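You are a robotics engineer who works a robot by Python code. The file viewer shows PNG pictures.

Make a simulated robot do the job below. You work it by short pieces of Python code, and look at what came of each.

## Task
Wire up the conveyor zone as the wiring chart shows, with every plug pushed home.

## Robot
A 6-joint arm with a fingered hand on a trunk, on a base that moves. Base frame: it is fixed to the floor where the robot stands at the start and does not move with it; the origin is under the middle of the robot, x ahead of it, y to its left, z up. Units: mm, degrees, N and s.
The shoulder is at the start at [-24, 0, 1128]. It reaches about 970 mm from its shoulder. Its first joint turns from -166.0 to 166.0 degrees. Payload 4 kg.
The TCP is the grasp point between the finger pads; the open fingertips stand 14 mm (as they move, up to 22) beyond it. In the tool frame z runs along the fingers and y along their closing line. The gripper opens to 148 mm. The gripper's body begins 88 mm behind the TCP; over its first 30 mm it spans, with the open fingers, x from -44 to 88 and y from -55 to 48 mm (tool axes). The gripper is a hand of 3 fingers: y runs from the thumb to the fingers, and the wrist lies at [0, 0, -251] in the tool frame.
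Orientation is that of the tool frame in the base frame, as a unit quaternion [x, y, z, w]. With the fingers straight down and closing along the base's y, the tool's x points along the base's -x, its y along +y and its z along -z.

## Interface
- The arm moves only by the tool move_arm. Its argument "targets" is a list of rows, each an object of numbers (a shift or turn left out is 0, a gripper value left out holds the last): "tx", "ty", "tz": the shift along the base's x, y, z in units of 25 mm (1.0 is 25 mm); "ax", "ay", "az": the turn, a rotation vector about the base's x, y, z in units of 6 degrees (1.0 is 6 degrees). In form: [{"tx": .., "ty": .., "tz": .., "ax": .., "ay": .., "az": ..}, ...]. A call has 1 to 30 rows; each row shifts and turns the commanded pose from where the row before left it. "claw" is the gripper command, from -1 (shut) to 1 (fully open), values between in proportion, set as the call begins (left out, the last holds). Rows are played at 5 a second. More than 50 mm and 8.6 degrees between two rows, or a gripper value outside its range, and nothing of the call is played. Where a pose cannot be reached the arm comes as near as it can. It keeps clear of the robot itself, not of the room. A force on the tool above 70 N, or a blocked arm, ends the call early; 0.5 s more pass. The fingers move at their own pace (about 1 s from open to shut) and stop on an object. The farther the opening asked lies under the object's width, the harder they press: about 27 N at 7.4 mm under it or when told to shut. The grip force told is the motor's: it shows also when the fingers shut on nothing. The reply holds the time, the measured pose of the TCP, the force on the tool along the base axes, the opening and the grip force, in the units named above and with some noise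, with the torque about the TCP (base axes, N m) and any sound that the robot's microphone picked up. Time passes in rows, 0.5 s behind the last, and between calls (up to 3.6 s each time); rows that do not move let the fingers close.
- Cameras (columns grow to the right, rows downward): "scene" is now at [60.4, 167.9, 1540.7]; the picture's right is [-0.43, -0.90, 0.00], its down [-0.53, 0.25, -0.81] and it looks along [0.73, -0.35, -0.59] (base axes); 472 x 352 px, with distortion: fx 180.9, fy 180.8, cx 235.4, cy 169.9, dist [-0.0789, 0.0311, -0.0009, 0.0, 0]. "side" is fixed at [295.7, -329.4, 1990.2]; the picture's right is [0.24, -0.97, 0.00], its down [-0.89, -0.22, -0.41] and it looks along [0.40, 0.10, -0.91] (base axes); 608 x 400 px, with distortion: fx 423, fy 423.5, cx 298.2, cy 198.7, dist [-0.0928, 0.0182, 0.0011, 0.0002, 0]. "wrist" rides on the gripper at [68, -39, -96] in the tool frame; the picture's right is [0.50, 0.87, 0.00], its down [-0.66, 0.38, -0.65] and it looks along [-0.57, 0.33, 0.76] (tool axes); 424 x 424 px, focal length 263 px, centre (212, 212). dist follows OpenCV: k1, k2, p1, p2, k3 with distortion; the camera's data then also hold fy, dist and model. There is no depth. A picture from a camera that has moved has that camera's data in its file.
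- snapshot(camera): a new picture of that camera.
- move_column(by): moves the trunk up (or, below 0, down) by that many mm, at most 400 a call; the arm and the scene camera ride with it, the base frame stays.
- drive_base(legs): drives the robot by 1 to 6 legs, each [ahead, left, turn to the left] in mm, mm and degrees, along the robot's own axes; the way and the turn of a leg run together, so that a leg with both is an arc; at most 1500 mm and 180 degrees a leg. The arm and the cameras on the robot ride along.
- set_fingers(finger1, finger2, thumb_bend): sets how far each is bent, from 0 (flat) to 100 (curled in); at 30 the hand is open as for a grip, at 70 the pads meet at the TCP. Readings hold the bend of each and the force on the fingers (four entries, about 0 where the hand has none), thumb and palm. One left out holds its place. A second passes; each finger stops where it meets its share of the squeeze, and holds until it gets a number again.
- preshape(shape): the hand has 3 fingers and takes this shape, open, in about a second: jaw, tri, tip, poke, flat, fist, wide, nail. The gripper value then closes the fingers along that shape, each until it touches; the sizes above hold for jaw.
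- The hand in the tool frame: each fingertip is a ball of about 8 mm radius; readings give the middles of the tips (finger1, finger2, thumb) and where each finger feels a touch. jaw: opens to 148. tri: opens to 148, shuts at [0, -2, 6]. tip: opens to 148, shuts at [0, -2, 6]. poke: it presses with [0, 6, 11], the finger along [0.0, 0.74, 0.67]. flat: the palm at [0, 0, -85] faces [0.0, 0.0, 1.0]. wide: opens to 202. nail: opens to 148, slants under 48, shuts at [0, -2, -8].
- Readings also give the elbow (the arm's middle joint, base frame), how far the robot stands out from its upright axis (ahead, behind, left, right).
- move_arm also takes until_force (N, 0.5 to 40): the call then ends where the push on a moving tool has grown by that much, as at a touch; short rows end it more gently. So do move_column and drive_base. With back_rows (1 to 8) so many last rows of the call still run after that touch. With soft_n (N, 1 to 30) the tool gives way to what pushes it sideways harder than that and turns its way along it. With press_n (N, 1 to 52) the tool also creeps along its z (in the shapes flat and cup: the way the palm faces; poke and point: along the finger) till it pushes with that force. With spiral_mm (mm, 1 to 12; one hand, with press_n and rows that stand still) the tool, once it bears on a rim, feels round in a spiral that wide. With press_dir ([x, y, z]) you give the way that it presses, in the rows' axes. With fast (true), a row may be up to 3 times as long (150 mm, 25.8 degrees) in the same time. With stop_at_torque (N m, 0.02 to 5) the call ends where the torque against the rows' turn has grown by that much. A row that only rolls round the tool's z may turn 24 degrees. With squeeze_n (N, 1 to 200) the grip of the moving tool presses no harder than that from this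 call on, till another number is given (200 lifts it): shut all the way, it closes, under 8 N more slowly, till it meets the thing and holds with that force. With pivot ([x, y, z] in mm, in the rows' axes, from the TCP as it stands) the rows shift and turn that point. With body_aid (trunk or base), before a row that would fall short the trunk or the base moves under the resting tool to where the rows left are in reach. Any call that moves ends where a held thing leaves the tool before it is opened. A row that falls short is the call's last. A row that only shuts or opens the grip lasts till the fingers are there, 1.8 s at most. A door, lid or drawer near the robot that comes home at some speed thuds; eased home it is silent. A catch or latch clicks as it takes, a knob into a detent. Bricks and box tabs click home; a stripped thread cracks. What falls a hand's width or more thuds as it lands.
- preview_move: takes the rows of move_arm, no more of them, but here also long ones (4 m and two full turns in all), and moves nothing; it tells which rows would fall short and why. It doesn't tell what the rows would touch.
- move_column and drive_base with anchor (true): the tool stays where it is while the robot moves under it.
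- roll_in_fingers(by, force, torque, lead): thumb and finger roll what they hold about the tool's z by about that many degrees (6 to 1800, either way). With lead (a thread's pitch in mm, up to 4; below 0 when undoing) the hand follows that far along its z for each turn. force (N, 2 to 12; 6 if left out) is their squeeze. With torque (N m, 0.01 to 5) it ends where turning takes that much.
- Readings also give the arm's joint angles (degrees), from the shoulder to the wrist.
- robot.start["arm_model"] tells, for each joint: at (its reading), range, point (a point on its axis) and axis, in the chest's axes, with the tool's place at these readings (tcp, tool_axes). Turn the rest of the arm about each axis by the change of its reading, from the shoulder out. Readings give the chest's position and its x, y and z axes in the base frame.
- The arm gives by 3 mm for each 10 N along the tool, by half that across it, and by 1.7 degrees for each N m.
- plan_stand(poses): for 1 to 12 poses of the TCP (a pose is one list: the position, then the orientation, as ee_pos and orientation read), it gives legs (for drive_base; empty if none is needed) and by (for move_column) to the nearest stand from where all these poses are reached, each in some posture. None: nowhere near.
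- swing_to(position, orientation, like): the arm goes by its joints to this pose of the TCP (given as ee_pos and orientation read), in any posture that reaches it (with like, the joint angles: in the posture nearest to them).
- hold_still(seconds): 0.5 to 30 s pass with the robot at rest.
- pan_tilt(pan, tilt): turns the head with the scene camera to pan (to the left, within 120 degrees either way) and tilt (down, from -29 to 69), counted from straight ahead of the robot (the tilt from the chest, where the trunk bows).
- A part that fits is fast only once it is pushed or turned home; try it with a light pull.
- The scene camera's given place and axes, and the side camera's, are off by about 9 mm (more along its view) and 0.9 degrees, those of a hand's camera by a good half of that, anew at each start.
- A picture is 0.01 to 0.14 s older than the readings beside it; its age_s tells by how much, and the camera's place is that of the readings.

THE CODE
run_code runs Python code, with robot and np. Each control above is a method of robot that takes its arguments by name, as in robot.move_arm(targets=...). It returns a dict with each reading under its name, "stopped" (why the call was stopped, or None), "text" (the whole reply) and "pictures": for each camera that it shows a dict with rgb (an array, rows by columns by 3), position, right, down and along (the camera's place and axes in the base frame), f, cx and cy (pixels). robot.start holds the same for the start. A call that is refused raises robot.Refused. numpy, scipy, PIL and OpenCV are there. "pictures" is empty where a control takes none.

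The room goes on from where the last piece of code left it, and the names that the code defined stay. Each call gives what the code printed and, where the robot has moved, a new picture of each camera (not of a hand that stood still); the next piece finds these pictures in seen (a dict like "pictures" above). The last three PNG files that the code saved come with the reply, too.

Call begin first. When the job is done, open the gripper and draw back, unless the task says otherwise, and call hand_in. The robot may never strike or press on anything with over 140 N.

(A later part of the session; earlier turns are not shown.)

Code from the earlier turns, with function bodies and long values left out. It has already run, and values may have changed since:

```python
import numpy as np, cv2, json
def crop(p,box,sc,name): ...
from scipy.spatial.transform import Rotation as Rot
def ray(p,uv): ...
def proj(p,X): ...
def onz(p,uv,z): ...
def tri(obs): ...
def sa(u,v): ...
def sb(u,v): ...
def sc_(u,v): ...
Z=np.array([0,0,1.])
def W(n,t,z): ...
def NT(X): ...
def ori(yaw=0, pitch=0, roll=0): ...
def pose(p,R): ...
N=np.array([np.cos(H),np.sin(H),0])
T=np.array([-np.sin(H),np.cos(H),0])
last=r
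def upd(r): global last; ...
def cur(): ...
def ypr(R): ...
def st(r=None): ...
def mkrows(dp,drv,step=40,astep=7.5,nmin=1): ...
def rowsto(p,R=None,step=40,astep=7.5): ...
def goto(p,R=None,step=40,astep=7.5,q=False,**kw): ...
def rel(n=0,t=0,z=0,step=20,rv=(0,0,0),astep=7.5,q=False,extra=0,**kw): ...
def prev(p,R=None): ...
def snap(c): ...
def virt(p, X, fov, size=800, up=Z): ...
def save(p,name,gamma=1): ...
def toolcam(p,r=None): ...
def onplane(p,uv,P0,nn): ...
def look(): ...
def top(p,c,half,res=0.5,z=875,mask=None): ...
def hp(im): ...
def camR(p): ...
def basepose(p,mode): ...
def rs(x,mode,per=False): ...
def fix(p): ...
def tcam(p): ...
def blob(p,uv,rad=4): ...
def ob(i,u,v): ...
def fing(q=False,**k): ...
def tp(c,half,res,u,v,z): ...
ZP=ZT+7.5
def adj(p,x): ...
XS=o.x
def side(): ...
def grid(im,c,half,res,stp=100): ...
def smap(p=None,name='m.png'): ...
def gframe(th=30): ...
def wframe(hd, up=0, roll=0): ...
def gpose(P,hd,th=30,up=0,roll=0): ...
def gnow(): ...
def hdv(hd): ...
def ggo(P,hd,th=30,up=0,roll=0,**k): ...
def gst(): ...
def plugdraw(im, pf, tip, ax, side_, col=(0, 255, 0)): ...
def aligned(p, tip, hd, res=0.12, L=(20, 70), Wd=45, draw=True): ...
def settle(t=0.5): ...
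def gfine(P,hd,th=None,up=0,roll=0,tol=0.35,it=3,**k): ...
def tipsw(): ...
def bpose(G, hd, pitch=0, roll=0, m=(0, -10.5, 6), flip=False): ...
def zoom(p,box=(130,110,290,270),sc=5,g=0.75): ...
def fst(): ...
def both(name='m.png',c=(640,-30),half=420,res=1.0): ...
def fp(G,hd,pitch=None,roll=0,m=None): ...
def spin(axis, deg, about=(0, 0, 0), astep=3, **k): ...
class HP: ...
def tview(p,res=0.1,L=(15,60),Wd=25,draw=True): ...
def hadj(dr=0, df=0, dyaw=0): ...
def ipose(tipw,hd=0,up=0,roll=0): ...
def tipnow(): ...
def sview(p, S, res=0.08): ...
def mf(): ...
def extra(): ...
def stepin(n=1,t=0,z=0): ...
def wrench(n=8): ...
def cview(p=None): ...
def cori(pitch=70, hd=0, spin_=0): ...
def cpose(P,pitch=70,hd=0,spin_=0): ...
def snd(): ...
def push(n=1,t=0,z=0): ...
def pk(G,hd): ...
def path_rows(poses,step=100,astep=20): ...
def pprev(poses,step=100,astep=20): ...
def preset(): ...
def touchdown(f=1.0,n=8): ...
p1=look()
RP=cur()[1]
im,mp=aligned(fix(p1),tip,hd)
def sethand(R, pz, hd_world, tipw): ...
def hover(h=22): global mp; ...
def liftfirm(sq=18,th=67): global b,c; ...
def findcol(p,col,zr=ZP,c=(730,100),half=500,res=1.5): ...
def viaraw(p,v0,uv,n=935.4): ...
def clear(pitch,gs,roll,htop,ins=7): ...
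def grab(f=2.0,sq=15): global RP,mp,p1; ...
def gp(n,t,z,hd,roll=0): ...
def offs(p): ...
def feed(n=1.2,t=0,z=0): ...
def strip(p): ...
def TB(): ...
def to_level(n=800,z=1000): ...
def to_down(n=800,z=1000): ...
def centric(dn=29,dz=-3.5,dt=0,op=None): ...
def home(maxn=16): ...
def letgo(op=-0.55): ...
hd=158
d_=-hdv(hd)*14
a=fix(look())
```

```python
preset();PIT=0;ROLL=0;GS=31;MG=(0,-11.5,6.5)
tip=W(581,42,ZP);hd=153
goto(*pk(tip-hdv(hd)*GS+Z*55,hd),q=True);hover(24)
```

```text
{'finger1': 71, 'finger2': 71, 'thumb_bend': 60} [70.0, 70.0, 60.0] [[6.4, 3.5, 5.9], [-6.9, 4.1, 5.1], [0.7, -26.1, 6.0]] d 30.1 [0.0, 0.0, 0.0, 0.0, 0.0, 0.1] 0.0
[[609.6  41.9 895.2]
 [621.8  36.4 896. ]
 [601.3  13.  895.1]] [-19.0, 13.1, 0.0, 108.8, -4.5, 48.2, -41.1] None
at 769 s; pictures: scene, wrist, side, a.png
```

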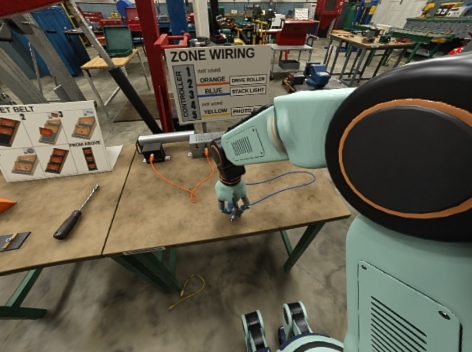

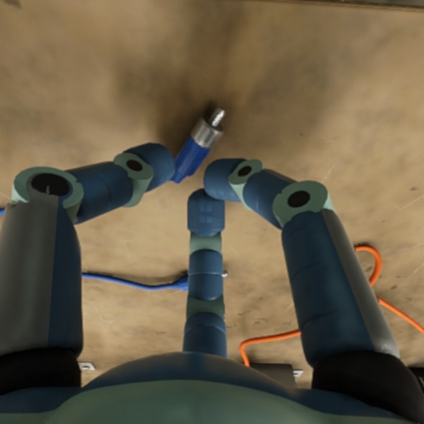

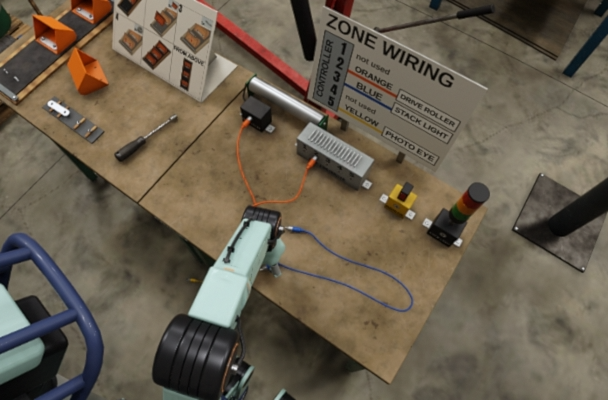

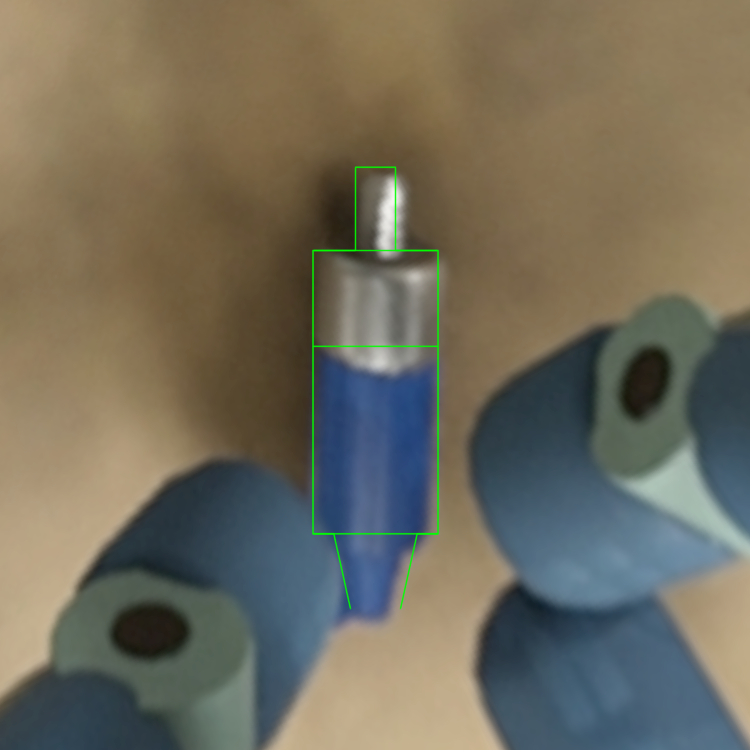

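```python
print(NT(tip),hd,PIT,ROLL,GS,MG)
p=fix(look());im,mp=aligned(p,tip,hd);save(im,'a.png');both();st()
```

```text
[581.   42.  868.8] 153 0 0 31 (0, -11.5, 6.5)
t 769.3 ntz [613.8  35.9 901.1] ypr [-27.   -0.3   0. ] F [-0.1 -0.6  0.2] Tq [  6.  13. -20.] w 15.4 gf 0.0 stop None {}
at 769 s; pictures: scene, wrist, side, a.png, m.png
```

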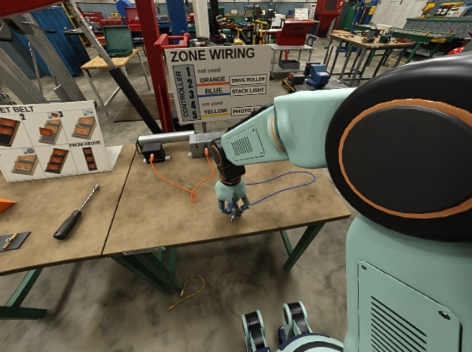

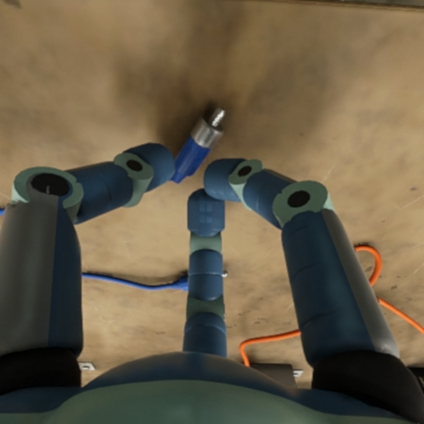

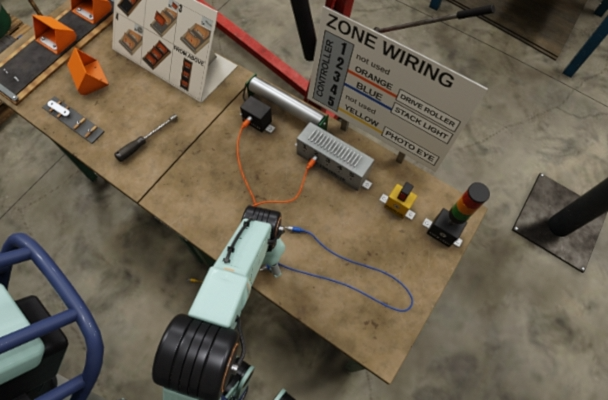

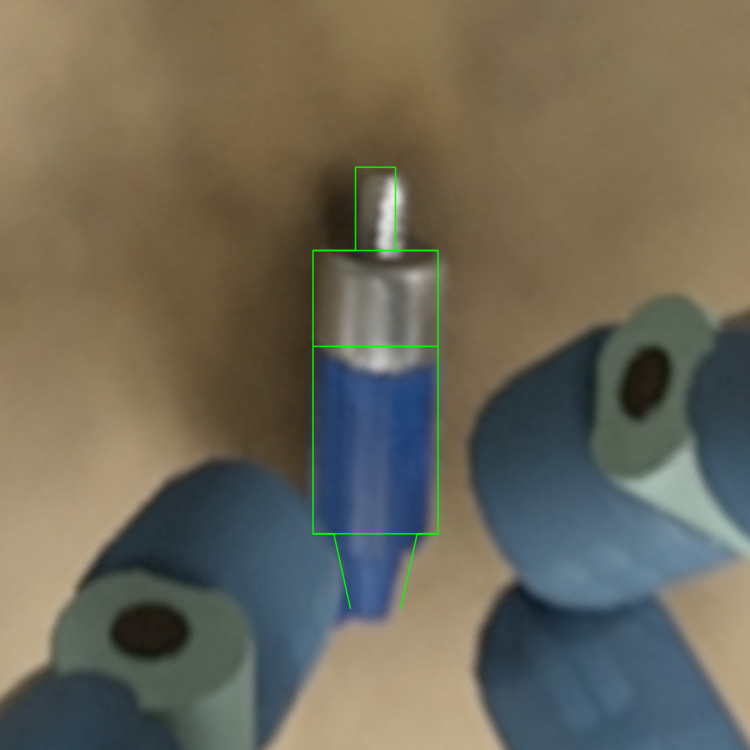

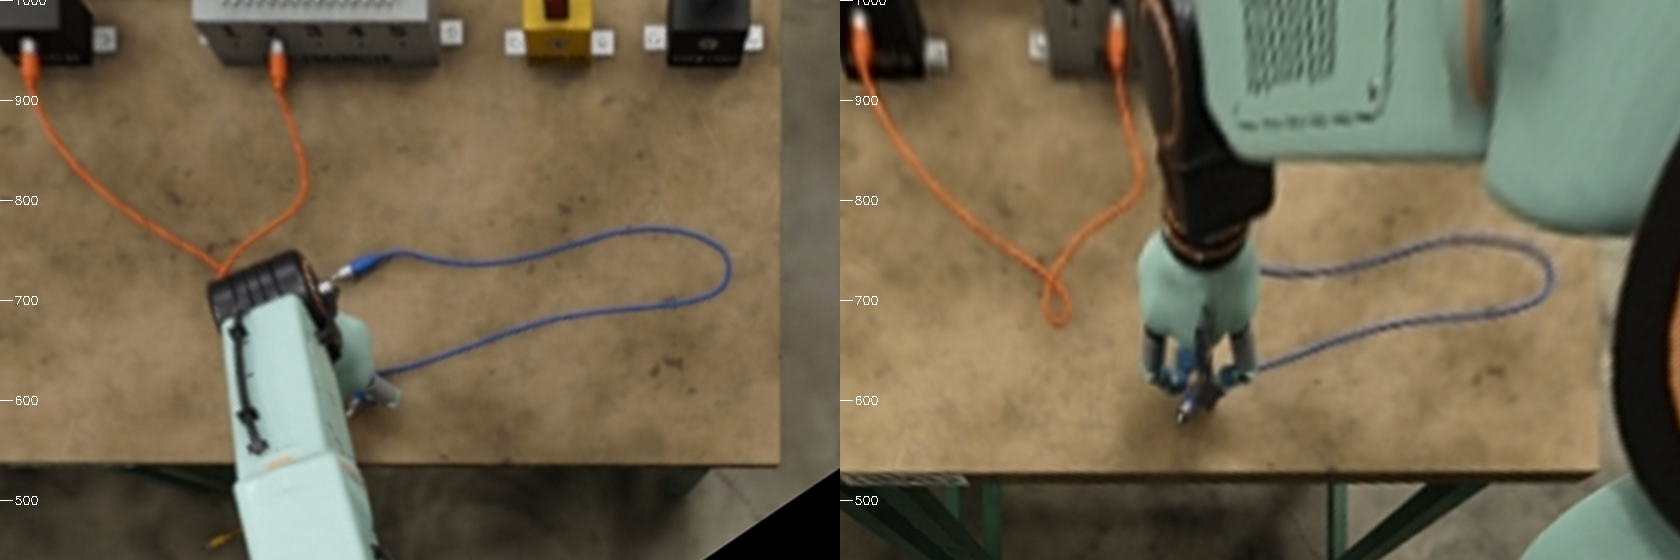

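```python
tip=mp(385,172);hd=150.7;print(NT(tip));grab(1.2,14)
```

```text
[582.1  42.8 868.8]
[70.0, 70.0, 60.0] [[6.4, 3.5, 5.9], [-6.9, 4.1, 5.1], [-0.1, -25.9, 4.9]] [0.0, 0.1, 0.0, 0.0, 1.2, 0.0] [None, None, [1.8, -26.8, 14.0]] meanF [0.2 0.6 2.2]
[[611.1  42.8 868.7]
 [623.   36.7 869.5]
 [602.3  14.  869.7]]
[71.0, 70.0, 64.0] [[6.4, 3.7, 5.4], [-7.4, 4.2, 4.9], [-0.2, -21.7, 6.7]] [3.3, 0.0, 0.0, 0.0, 8.0, 0.1] [[3.2, 1.1, 5.7], None, [1.1, -20.7, 12.8]] meanF [-1.2 -1.5  6.6]
[71.0, 71.0, 62.0] [[6.0, 2.6, 4.1], [-6.3, 1.8, 3.7], [0.6, -21.3, 5.8]] [7.9, 7.8, 0.1, 0.1, 13.1, 0.0] [[3.6, -0.9, 5.0], [-3.8, -1.3, 4.4], [0.0, -17.4, 8.0]] meanF [0.8 0.7 2.7]
[[612.4  42.3 870.2]
 [622.7  35.6 870.6]
 [605.3  18.9 868.5]]
t 785.9 ntz [616.3  37.1 874.3] ypr [-29.5   0.3  -0. ] F [0.3 0.6 3.1] Tq [-65.  28.  10.] w 10.1 gf 14.1 stop None {'touch': [[4.1, -1.3, 5.1], [-3.8, -0.4, 5.0], [-0.4, -17.4, 8.5]]}
at 786 s; pictures: scene, wrist, side, a.png
```

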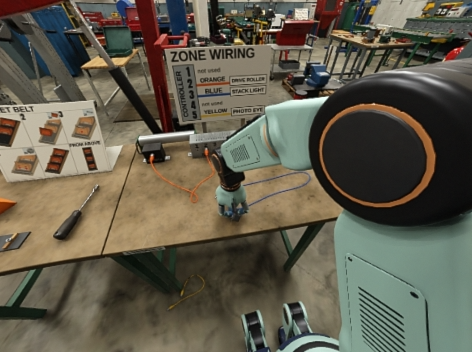

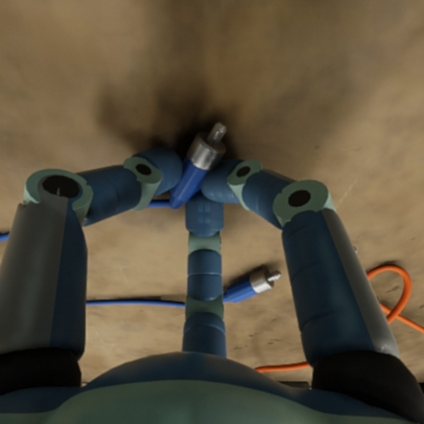

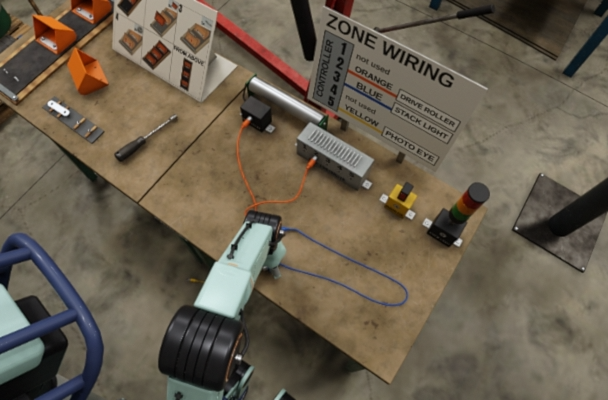

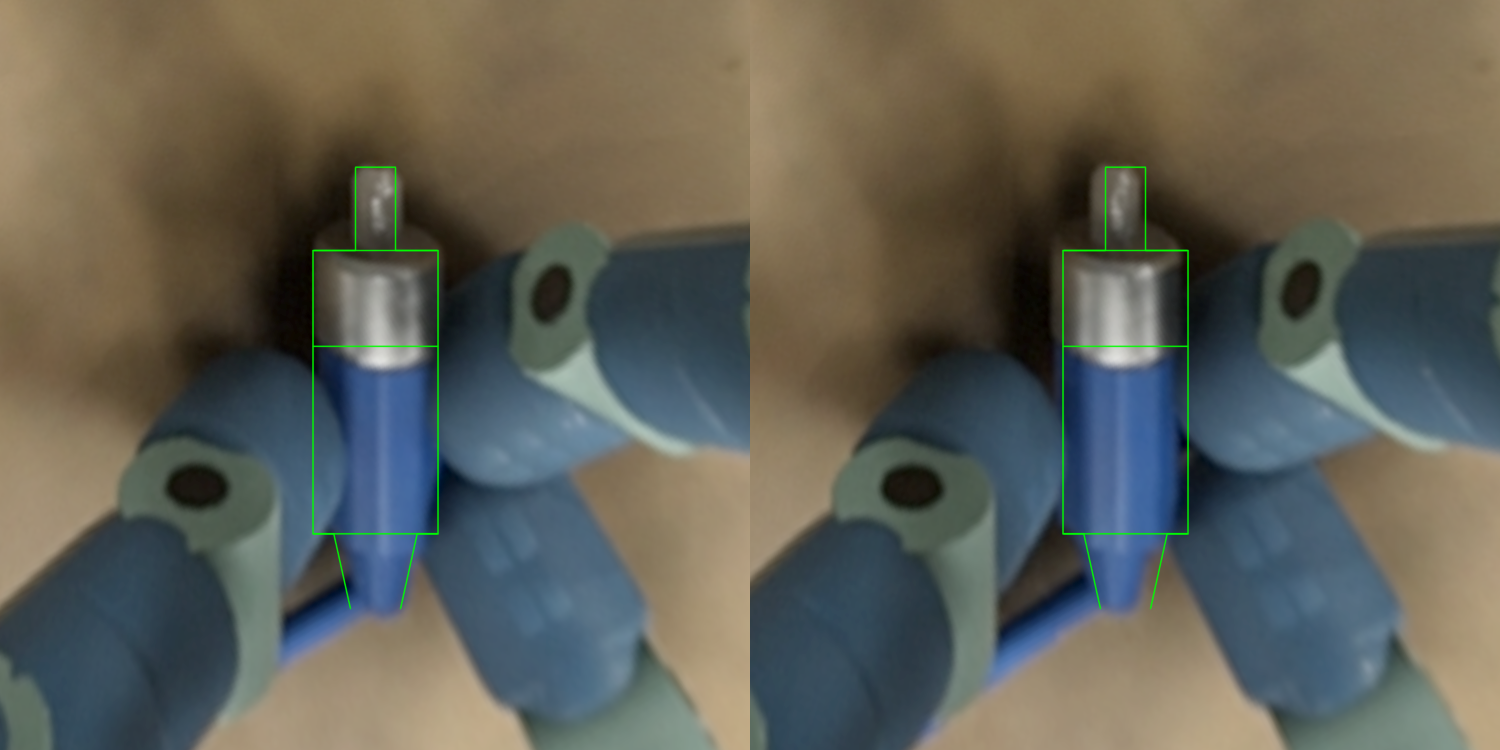

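```python
sethand(RP,p1['ee'],151.5,mp(378,166))
for dz in(4,4,10):
    rel(z=dz,step=2,q=True);settle();fst()
p=look();save(tview(p),'a.png');print(last['joint angles'])
pprev([gp(640,0,960,150),gp(660,-40,1040,90),gp(720,-80,1050,30),gp(790,-160,1000,-10),gp(820,-260,900,-30)])
```

```text
[71.0, 71.0, 62.0] [[6.0, 2.6, 4.1], [-6.3, 1.8, 3.7], [-0.2, -22.9, 6.2]] [7.2, 7.2, 0.0, 0.0, 9.2, 0.0] [[3.7, -2.3, 5.0], [-4.3, -2.0, 4.8], [0.1, -17.0, 6.8]] meanF [-0.1  0.5 -0. ]
[71.0, 71.0, 62.0] [[6.0, 2.6, 4.1], [-6.3, 1.8, 3.7], [-0.2, -22.9, 6.2]] [7.2, 7.2, 0.0, 0.0, 9.1, 0.1] [[4.3, -1.4, 5.2], [-4.1, -1.6, 5.6], [-1.0, -17.3, 7.4]] meanF [ 0.3 -0.1 -0.3]
[71.0, 71.0, 62.0] [[6.0, 2.6, 4.1], [-6.3, 1.8, 3.7], [-0.2, -22.9, 6.2]] [7.2, 7.3, 0.1, 0.0, 9.0, 0.0] [[4.3, -2.2, 4.9], [-4.6, -2.4, 5.6], [0.4, -17.4, 6.8]] meanF [-0.1 -0.  -0.3]
[-18.9, 14.0, 0.0, 109.2, -4.9, 46.4, -38.3]
13 every row is in reach
at 798 s; pictures: scene, wrist, side, a.png
```

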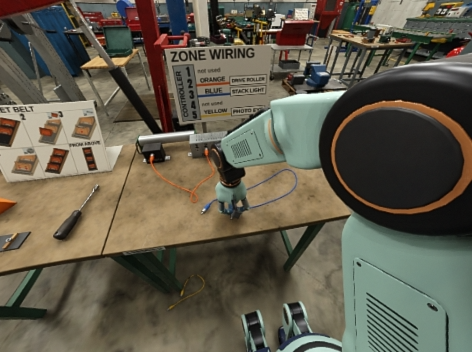

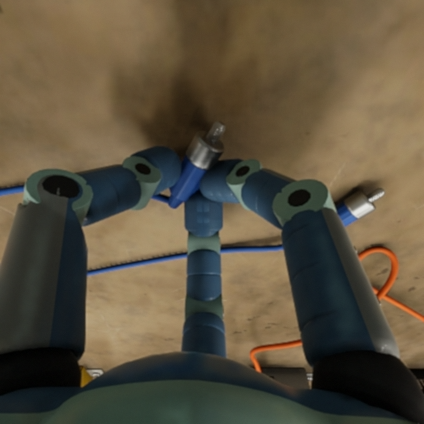

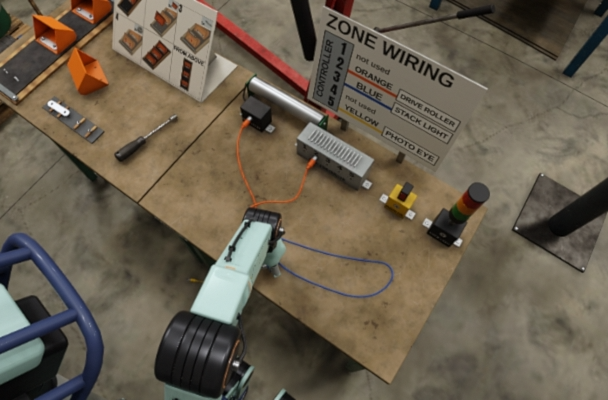

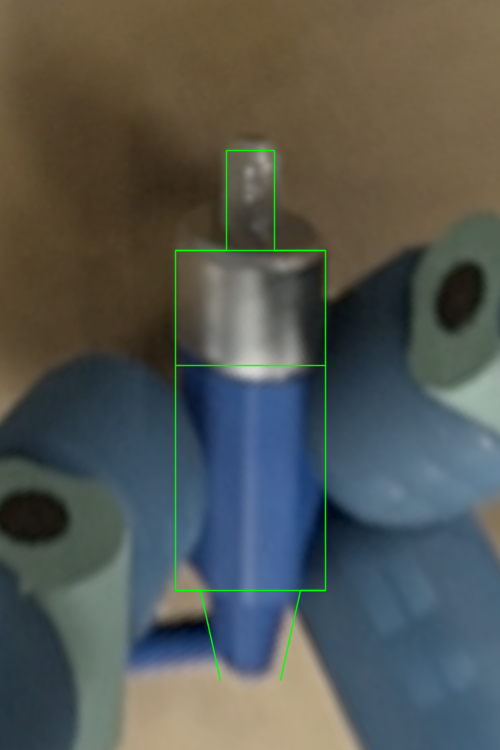

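```python
both();st()
```

```text
t 796.6 ntz [615.5  36.9 891.3] ypr [-29.5   0.2   0.1] F [ 0.1 -0.5  0.4] Tq [-19.  -7. -20.] w 10.2 gf 12.1 stop None {'touch': [[4.7, -2.2, 5.4], [-3.8, -2.8, 5.5], [-0.2, -17.3, 6.7]]}
at 803 s; pictures: m.png
```

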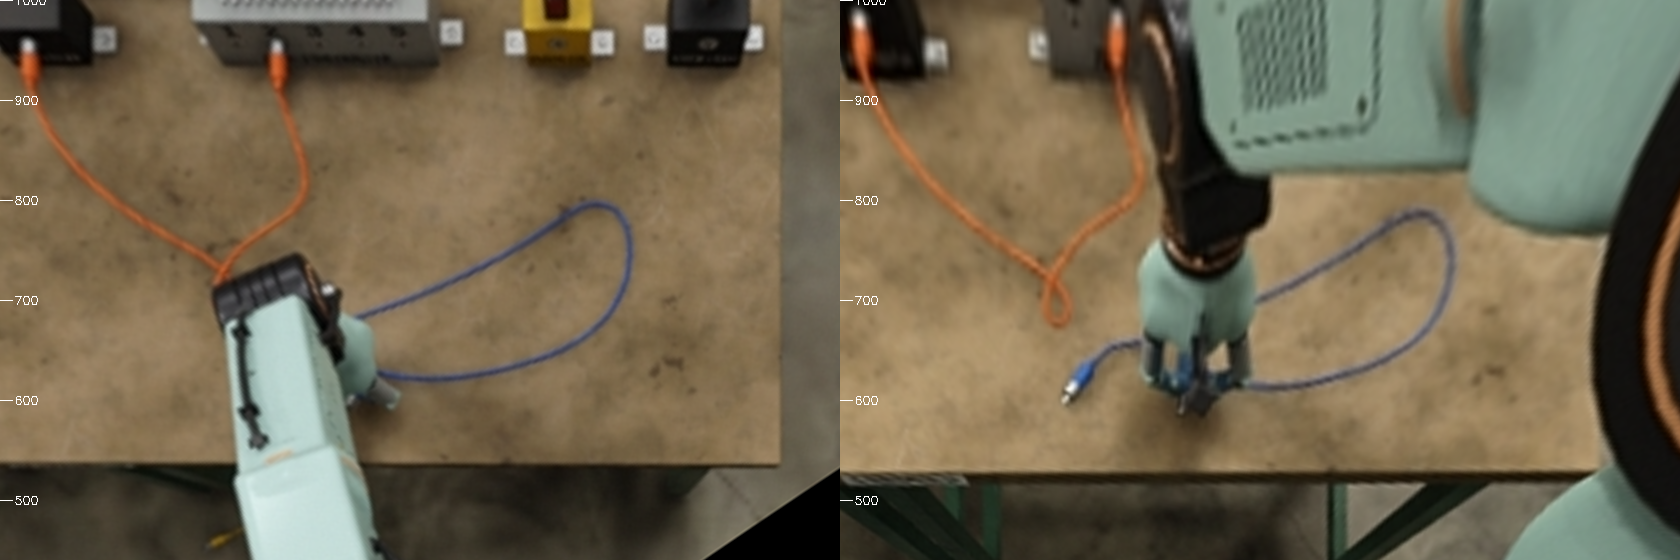

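```python
def mp1(c=(700,-30),half=420,res=1.2):
    a=grid(top(side(),c,half,res,z=ZP),c,half,res);return a[100:540]
ims=[]
for w in[(640,0,960,150),(690,-80,1080,100),(740,-190,1130,50),(780,-300,1130,20)]:
    goto(*gp(*w),step=25,astep=7.5,q=True);fst();ims.append(mp1())
save(np.vstack([np.hstack(ims[:2]),np.hstack(ims[2:])]),'m.png')
```

```text
[71.0, 71.0, 62.0] [[6.0, 2.6, 4.1], [-6.3, 1.8, 3.7], [-0.2, -22.9, 6.2]] [7.2, 7.3, 0.1, 0.0, 9.0, 0.1] [[4.7, -2.4, 5.0], [-4.1, -2.4, 5.5], [-0.2, -17.5, 7.0]] meanF None
[71.0, 71.0, 62.0] [[6.0, 2.6, 4.1], [-6.3, 1.8, 3.7], [-0.2, -22.9, 6.2]] [7.1, 7.0, 0.1, 0.0, 8.7, 0.0] [[4.0, -1.9, 5.3], [-3.4, -2.0, 4.3], [0.0, -16.8, 6.4]] meanF None
[71.0, 71.0, 62.0] [[6.8, 1.0, 4.9], [-6.9, -0.1, 4.5], [-0.2, -22.9, 6.2]] [7.1, 7.1, 0.0, 0.0, 8.6, 0.0] [[4.7, -1.8, 4.9], [-4.4, -2.6, 4.9], [-0.4, -17.3, 6.5]] meanF None
[71.0, 71.0, 62.0] [[6.8, 1.0, 4.9], [-6.9, -0.1, 4.5], [-0.2, -22.9, 6.2]] [7.0, 7.0, 0.0, 0.0, 8.4, 0.0] [[3.9, -2.3, 5.2], [-3.8, -1.0, 5.2], [1.0, -17.1, 6.9]] meanF None
at 812 s; pictures: scene, wrist, side, m.png
```

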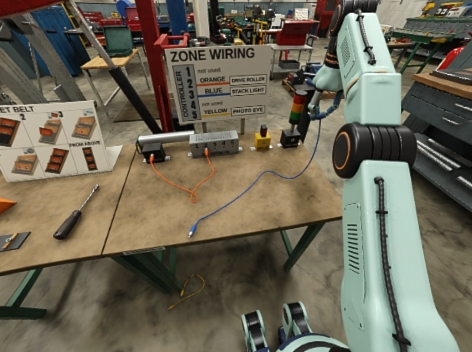

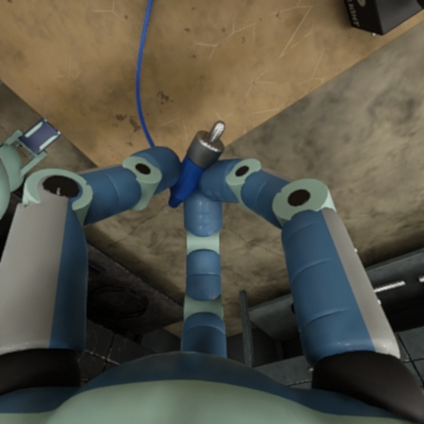

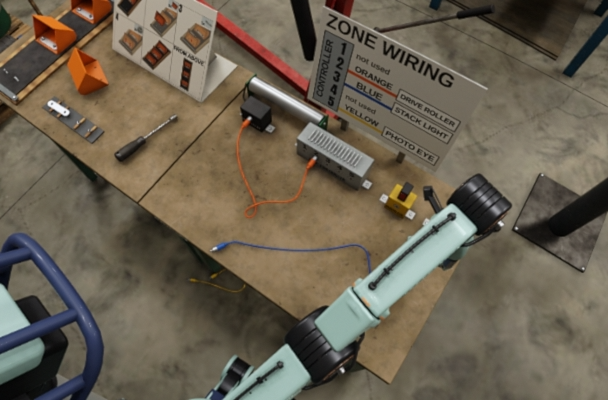

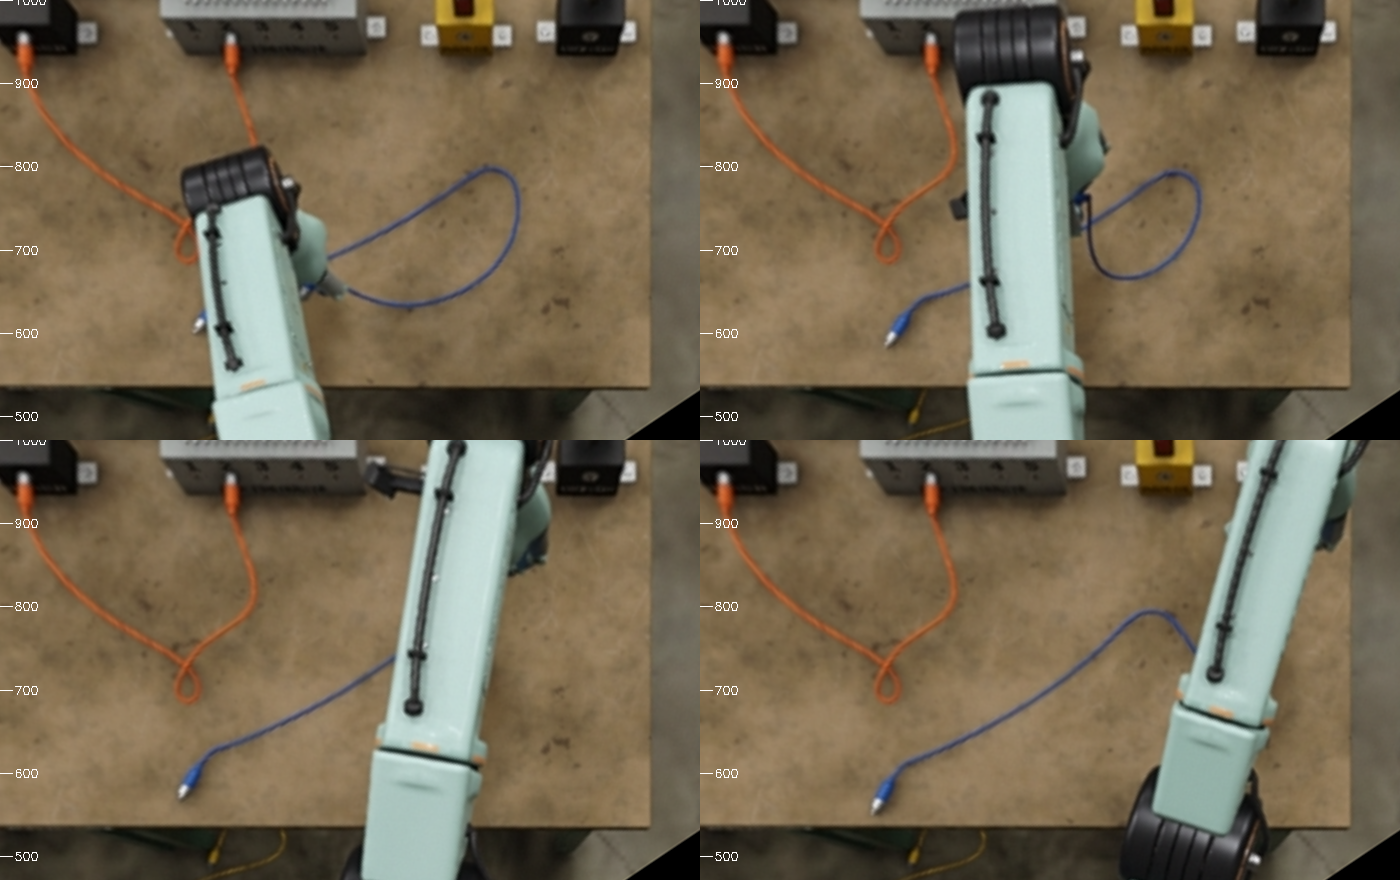

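```python
ims=[]
upd(robot.move_column(by=130));fst();st();ims.append(mp1())
print(last['text'][:1500])
save(np.hstack(ims),'m.png')
```

```text
[71.0, 71.0, 62.0] [[6.8, 1.0, 4.9], [-6.9, -0.1, 4.5], [-0.2, -22.9, 6.2]] [7.1, 6.9, 0.0, 0.0, 8.3, 0.1] [[2.6, -2.0, 4.9], [-4.2, -2.1, 4.6], [0.4, -17.0, 6.6]] meanF None
t 817.5 ntz [ 771.8 -287.8 1264.3] ypr [-155.3    0.2   -0. ] F [ 0.4  0.5 -0.2] Tq [ 35.  -8. -40.] w 10.2 gf 11.1 stop None {'touch': [[2.6, -2.0, 4.9], [-4.2, -2.1, 4.6], [0.4, -17.0, 6.6]]}
time_s: 817.5
ee_pos: [614.5, -548.5, 1264.3]
orientation: [1.0, 0.03, -0.002, 0.0]
contact_force: [0.5, 0.3, -0.2]
torque: [0.03, -0.02, -0.04]
gripper_width: 10.2
gripper_force: 11.1
shape: fingers
bend: [71.0, 71.0, 62.0]
finger forces: [7.1, 6.9, 0.0, 0.0, 8.3, 0.1]
fingertips: [[6.8, 1.0, 4.9], [-6.9, -0.1, 4.5], [-0.2, -22.9, 6.2]]
touch: [[2.6, -2.0, 4.9], [-4.2, -2.1, 4.6], [0.4, -17.0, 6.6]]
joint angles: [18.7, 34.6, 0.0, 41.9, 1.6, 98.9, 47.2]
elbow: [356.9, -339.0, 1424.3]
trunk travel left (down, up): [-307.0, 10.0]
robot x, y, heading: [160.4, -177.3, -20.9]
stands out: [631.0, 260.0, 347.0, 260.0]
chest position: [117.0, -161.0, 1161.0]
chest axes: [[0.9302, -0.3566, -0.0869], [0.358, 0.9337, 0.0001], [0.0811, -0.0312, 0.9962]]
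head pan, tilt: [-9.9, 45.1]
at 818 s; pictures: scene, wrist, side, m.png
```

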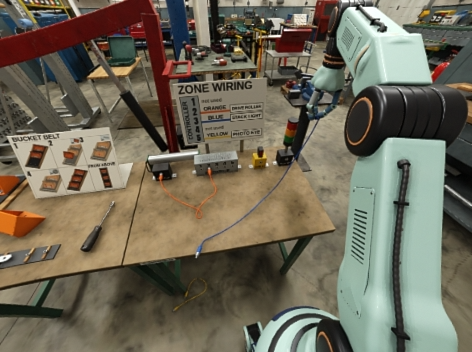

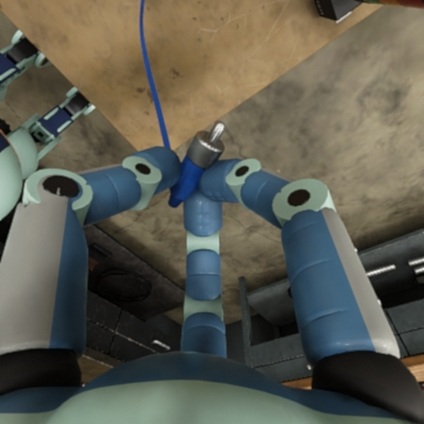

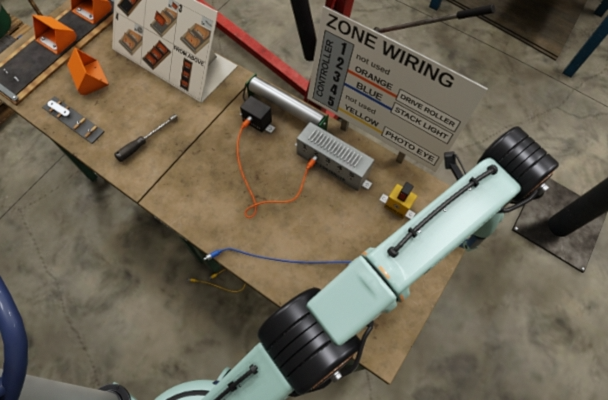

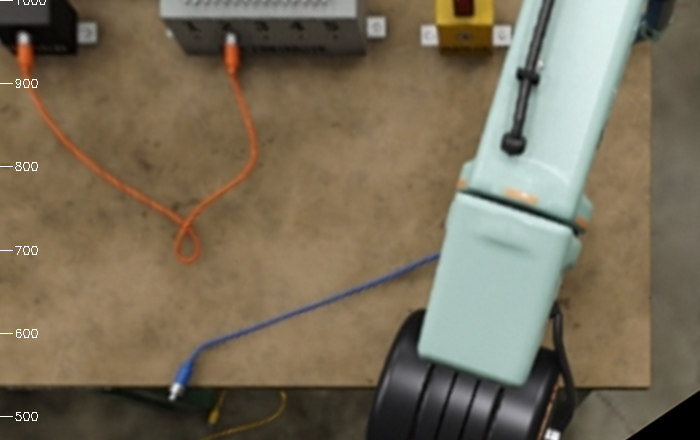

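```python
upd(robot.drive_base(legs=[[15,-150,0]]));fst();st();print(last['robot x, y, heading'])
save(mp1(),'m.png')
```

```text
[71.0, 71.0, 62.0] [[6.8, 1.0, 4.9], [-6.3, 1.5, 3.4], [-0.2, -22.9, 6.2]] [7.2, 7.1, 0.1, 0.0, 8.2, 0.1] [[3.1, -2.0, 5.0], [-4.2, -2.3, 5.2], [-0.1, -16.7, 6.3]] meanF None
t 822.0 ntz [ 787.3 -436.4 1264.2] ypr [-155.5    0.1   -0.1] F [ 0.1 -0.3 -1.2] Tq [-30.  21.   0.] w 10.1 gf 11.5 stop None {'touch': [[3.1, -2.0, 5.0], [-4.2, -2.3, 5.2], [-0.1, -16.7, 6.3]]}
[115.9, -318.8, -21.5]
at 823 s; pictures: scene, wrist, side, m.png
```

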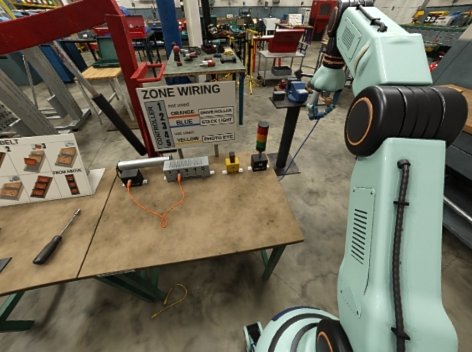

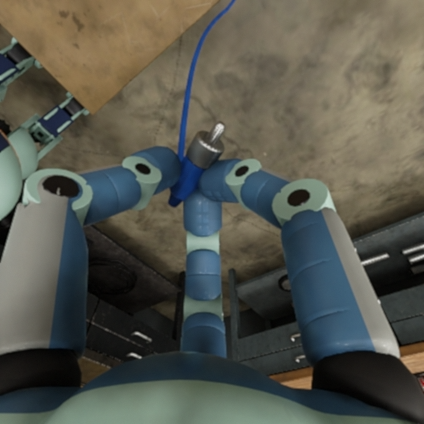

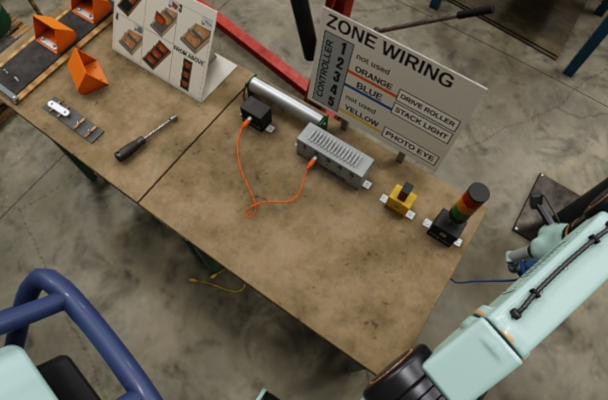

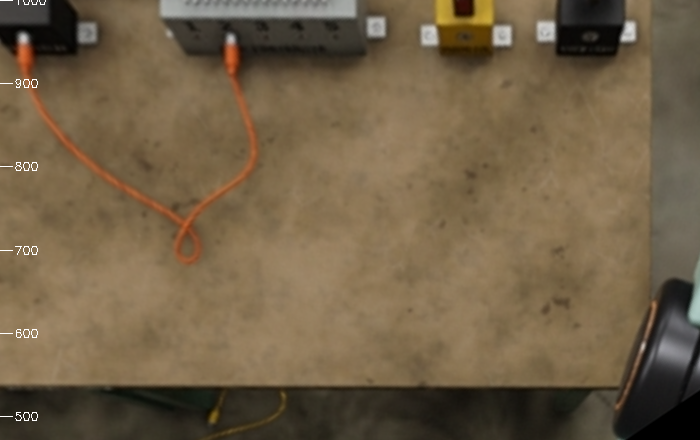

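```python
settle(2);fst()
upd(robot.pan_tilt(pan=-25,tilt=45))
ims=[]
for i in range(4):
    settle(.5);p=snap('scene');ims.append(cv2.resize(p['rgb'][60:330,150:380],None,fx=2,fy=2,interpolation=cv2.INTER_CUBIC))
save(np.hstack(ims),'a.png',.8);fst()
print(robot.start['arm_model'])
for pit in(60,90):
    R=ori(0,pit)*Rot.from_euler('z',180,degrees=True)
    pprev([(W(760,-450,1400),ori(10,30)*Rot.from_euler('z',180,degrees=True)),(W(760,-460,1740),R),(W(760,-250,1740),R),(W(760,-50,1740),R)])
```

```text
[71.0, 71.0, 62.0] [[6.8, 1.0, 4.9], [-6.3, 1.5, 3.4], [-0.2, -22.9, 6.2]] [7.2, 7.1, 0.1, 0.0, 8.2, 0.1] [[2.6, -2.5, 5.5], [-3.4, -1.8, 4.8], [-0.5, -16.6, 6.6]] meanF [-0.   0.1 -0.5]
[71.0, 71.0, 62.0] [[6.8, 1.0, 4.9], [-6.3, 1.5, 3.4], [-0.2, -22.9, 6.2]] [7.2, 7.2, 0.0, 0.1, 8.2, 0.1] [[3.0, -2.9, 5.1], [-4.0, -1.5, 4.9], [-0.4, -17.5, 7.2]] meanF [ 0.2  0.3 -0.6]
{'at': [78.04, 5.89, 0.0, 97.56, 7.59, 75.1, -169.9], 'range': [[-164.0, 164.0], [-84.0, 118.0], [0.0, 0.0], [2.0, 147.0], [-164.0, 164.0], [-115.0, 115.0], [-172.0, 172.0]], 'point': [[30.0, 0.0, -167.5], [30.0, 0.0, 0.0], [32.4, -11.3, 111.7], [45.8, -74.6, 368.5], [69.9, -188.5, 379.8], [117.3, -412.1, 325.1], [126.5, -412.1, 255.7]], 'axis': [[0.0, 0.0, -1.0], [0.9783, 0.2073, 0.0], [0.0, 0.0, 0.0], [0.9783, 0.2073, 0.0], [0.2016, -0.9514, -0.2327], [0.9761, 0.1754, 0.1284], [0.1305, -0.0001, -0.9915]], 'slides': [False, False, False, False, False, False, False], 'tcp': [150.0, -412.1, 76.5], 'tool_axes': [[-0.9915, -0.0001, -0.1305], [-0.0001, 1.0, -0.0001], [0.1305, -0.0001, -0.9915]]}
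11 would fall short: row 5, 6, 7, 8, 9, 10, 11 (row 5: the arm is stretched; short by 84.0 mm and 8.0 degrees; no clear posture reaches the last pose from here; with body_aid the robot looks for a place from which the rows are in reach)
11 every row is in reach
at 836 s; pictures: scene, wrist, side, a.png
```

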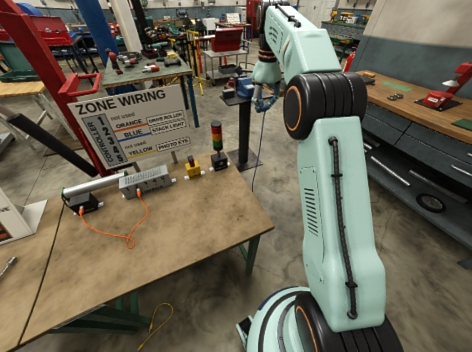

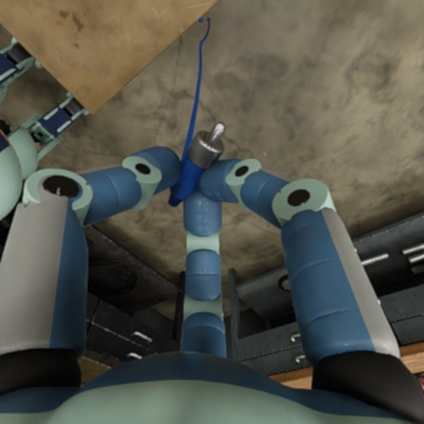

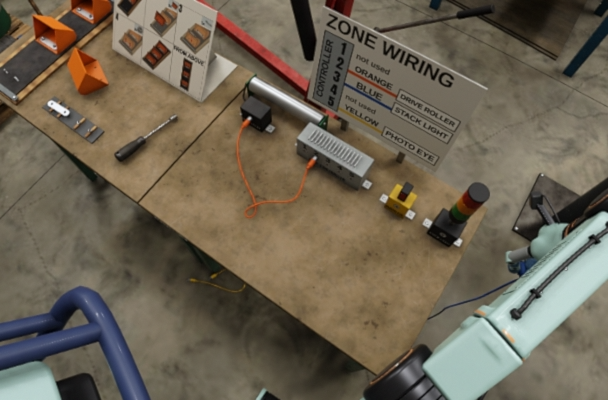

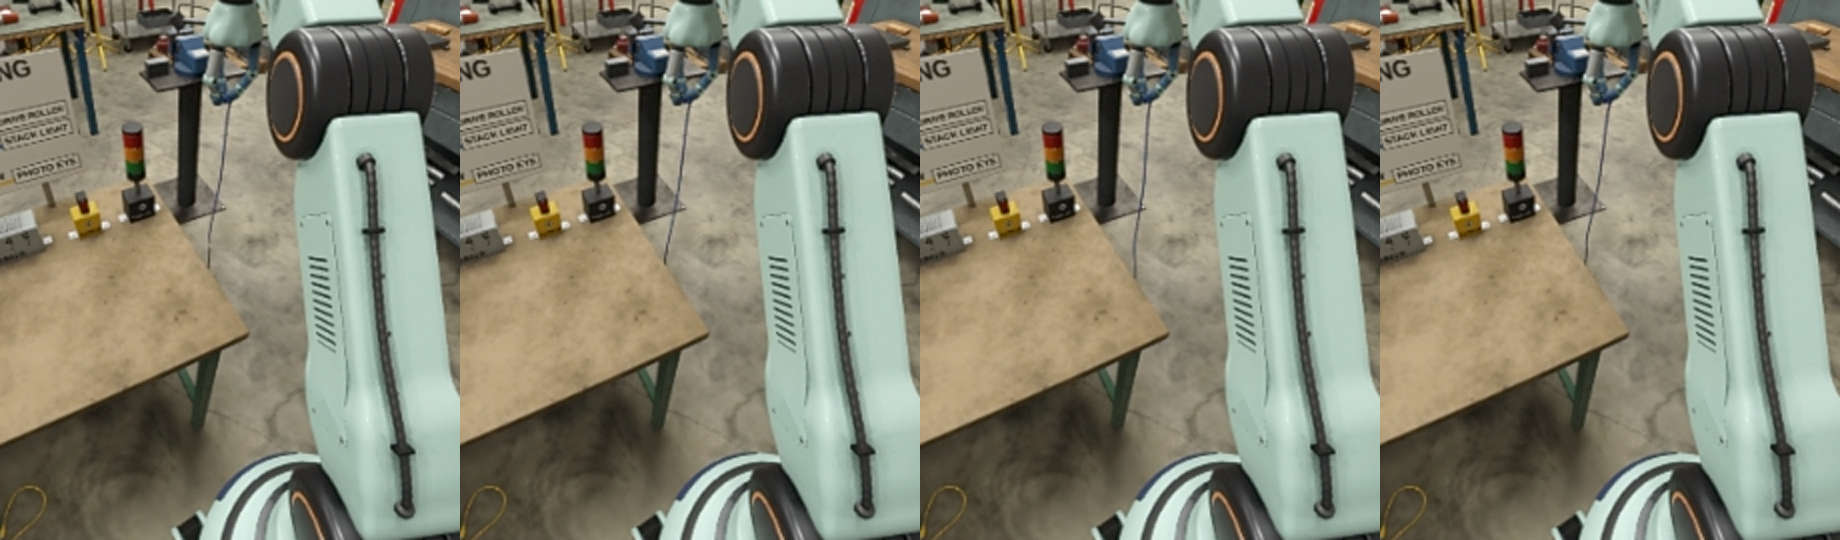

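```python
def fl(hd,pit): return ori(hd,pit)*Rot.from_euler('z',180,degrees=True)
pprev([(W(770,-480,1400),fl(10,30)),(W(760,-480,1770),fl(0,90)),(W(760,-250,1770),fl(0,90)),(W(790,-50,1770),fl(0,90))])
goto(W(770,-480,1400),fl(10,30),step=12,astep=3,until_force=8);fst()
goto(W(760,-480,1770),fl(0,90),step=14,astep=3);fst();print(last['joint angles'])
settle(1.5)
```

```text
12 every row is in reach
t 846.3 ntz [ 770.2 -480.  1397.7] ypr [-169.8  -30.1    0.2] F [-0.4 -0.6 -0.3] Tq [ 4. -9. 10.] w 10.1 gf 11.2 stop None {'touch': [[2.6, -2.1, 4.7], [-4.4, -1.9, 4.8], [0.2, -16.8, 7.1]]}
[71.0, 71.0, 62.0] [[6.8, 1.0, 4.9], [-6.3, 1.5, 3.4], [-0.2, -22.9, 6.2]] [7.2, 7.2, 0.1, 0.0, 8.2, 0.0] [[2.6, -2.1, 4.7], [-4.4, -1.9, 4.8], [0.2, -16.8, 7.1]] meanF None
t 852.3 ntz [ 758.1 -482.  1771.5] ypr [180.  -89.9  -0.6] F [ 0.1  0.8 -0.5] Tq [-20.  24.  20.] w 9.6 gf 11.4 stop None {'touch': [[3.7, -2.4, 4.7], [-3.4, -2.6, 5.1], [0.1, -17.2, 7.5]]}
[72.0, 71.0, 62.0] [[6.8, 1.0, 4.9], [-6.3, 1.5, 3.4], [-0.2, -22.9, 6.2]] [7.1, 7.4, 0.0, 0.1, 8.2, 0.0] [[3.7, -2.4, 4.7], [-3.4, -2.6, 5.1], [0.1, -17.2, 7.5]] meanF None
[43.8, 12.7, 0.0, 30.4, 55.7, 56.2, 56.1]
at 854 s; pictures: scene, wrist, side
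```

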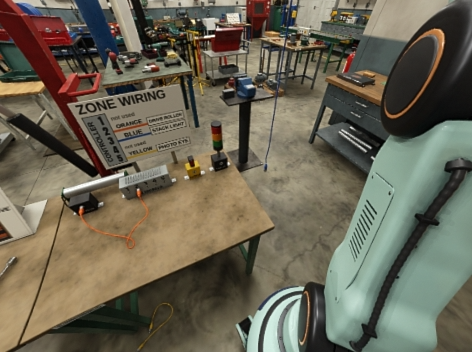

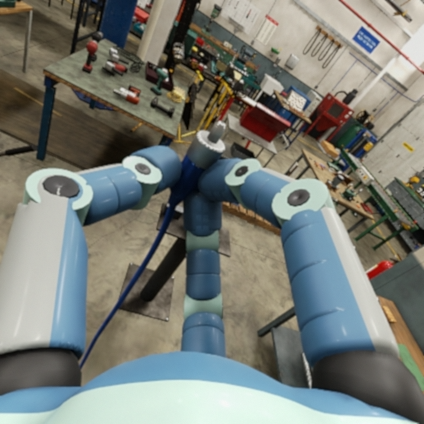

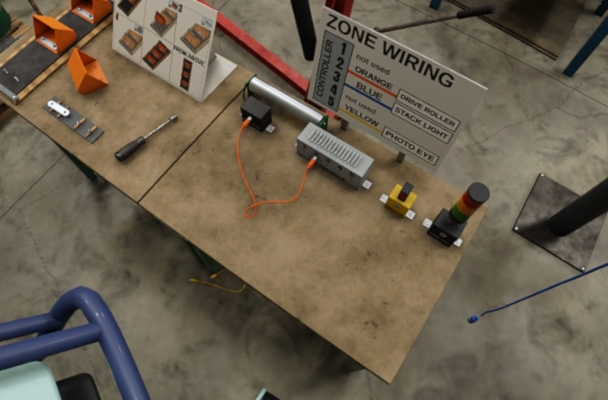

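```python
s=adj(seen['side'],XS);c=seen['scene']
print(NT(tri([s,c],[(470,321),(265,170)])[0]) if False else '')
o1,d1=ray(s,(470,321));o2,d2=ray(c,(265,171))
A=np.array([d1,-d2]).T;k=np.linalg.lstsq(A,o2-o1,rcond=None)[0];print(NT(o1+d1*k[0]),NT(o2+d2*k[1]))
ims=[]
for i in range(5):
    settle(.5);ims.append(zoom(snap('side'),(420,260,540,380),3))
save(np.hstack(ims),'a.png')
```

```text
[ 757.6 -467.8  948.7] [ 762.7 -461.5  948.8]
at 860 s; pictures: scene, wrist, side, a.png
```

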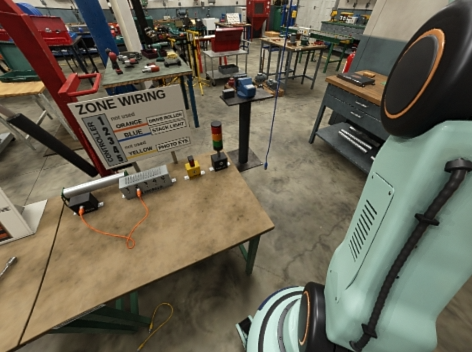

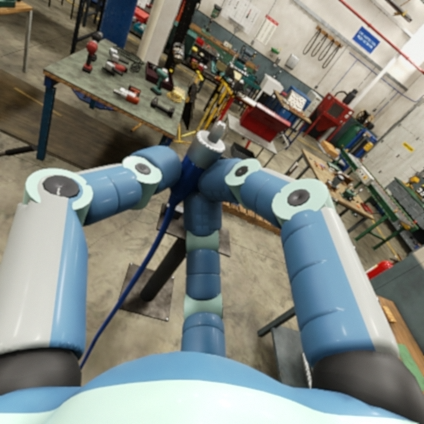

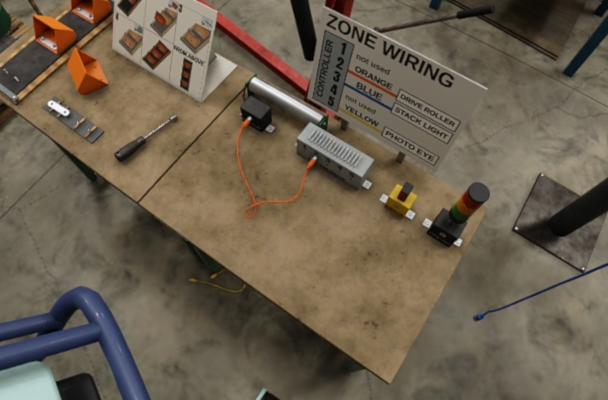

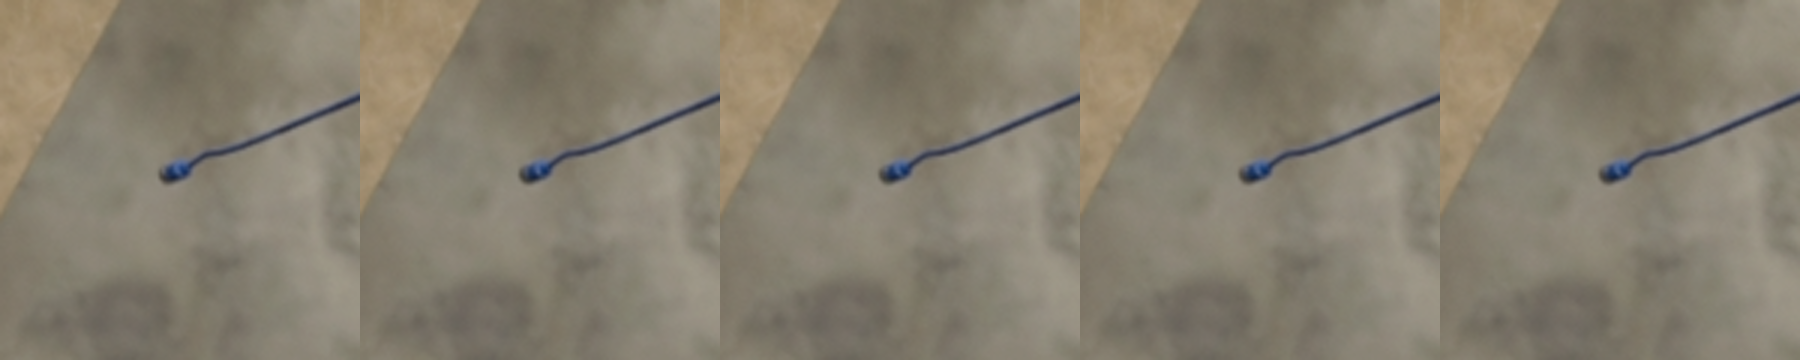

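```python
from scipy.interpolate import PchipInterpolator as PI
pts=np.array([(747,-15),(630,-5),(595,-60),(635,-110),(755,-120),(765,-190),(635,-210),(605,-275),(665,-325),(795,-295)],float)
s_=np.r_[0,np.cumsum(np.linalg.norm(np.diff(pts,axis=0),axis=1))]
ss=np.linspace(0,s_[-1],46);xy=PI(s_,pts)(ss);zz=np.linspace(1630,895,46)
pit=np.interp(zz,[1200,1350,1630,1700],[0,20,68,85])
lay=[(W(x,y,z),fl(0,p_)) for (x,y),z,p_ in zip(xy,zz,pit)]
pre=[(W(760,-250,1760),fl(0,90)),(W(795,-15,1740),fl(0,90)),(W(795,-15,1695),fl(0,85)),(W(770,-15,1670),fl(0,78))]
pprev(pre+lay[::3])
upd(robot.pan_tilt(pan=0,tilt=48))
```

```text
24 would fall short: row 10, 11, 12, 13 (row 10: the arm would meet the robot's body; short by 25.0 mm and 2.0 degrees; another posture of the arm reaches the last pose; with body_aid the robot looks for a place from which the rows are in reach)
at 861 s; pictures: scene, wrist, side
```

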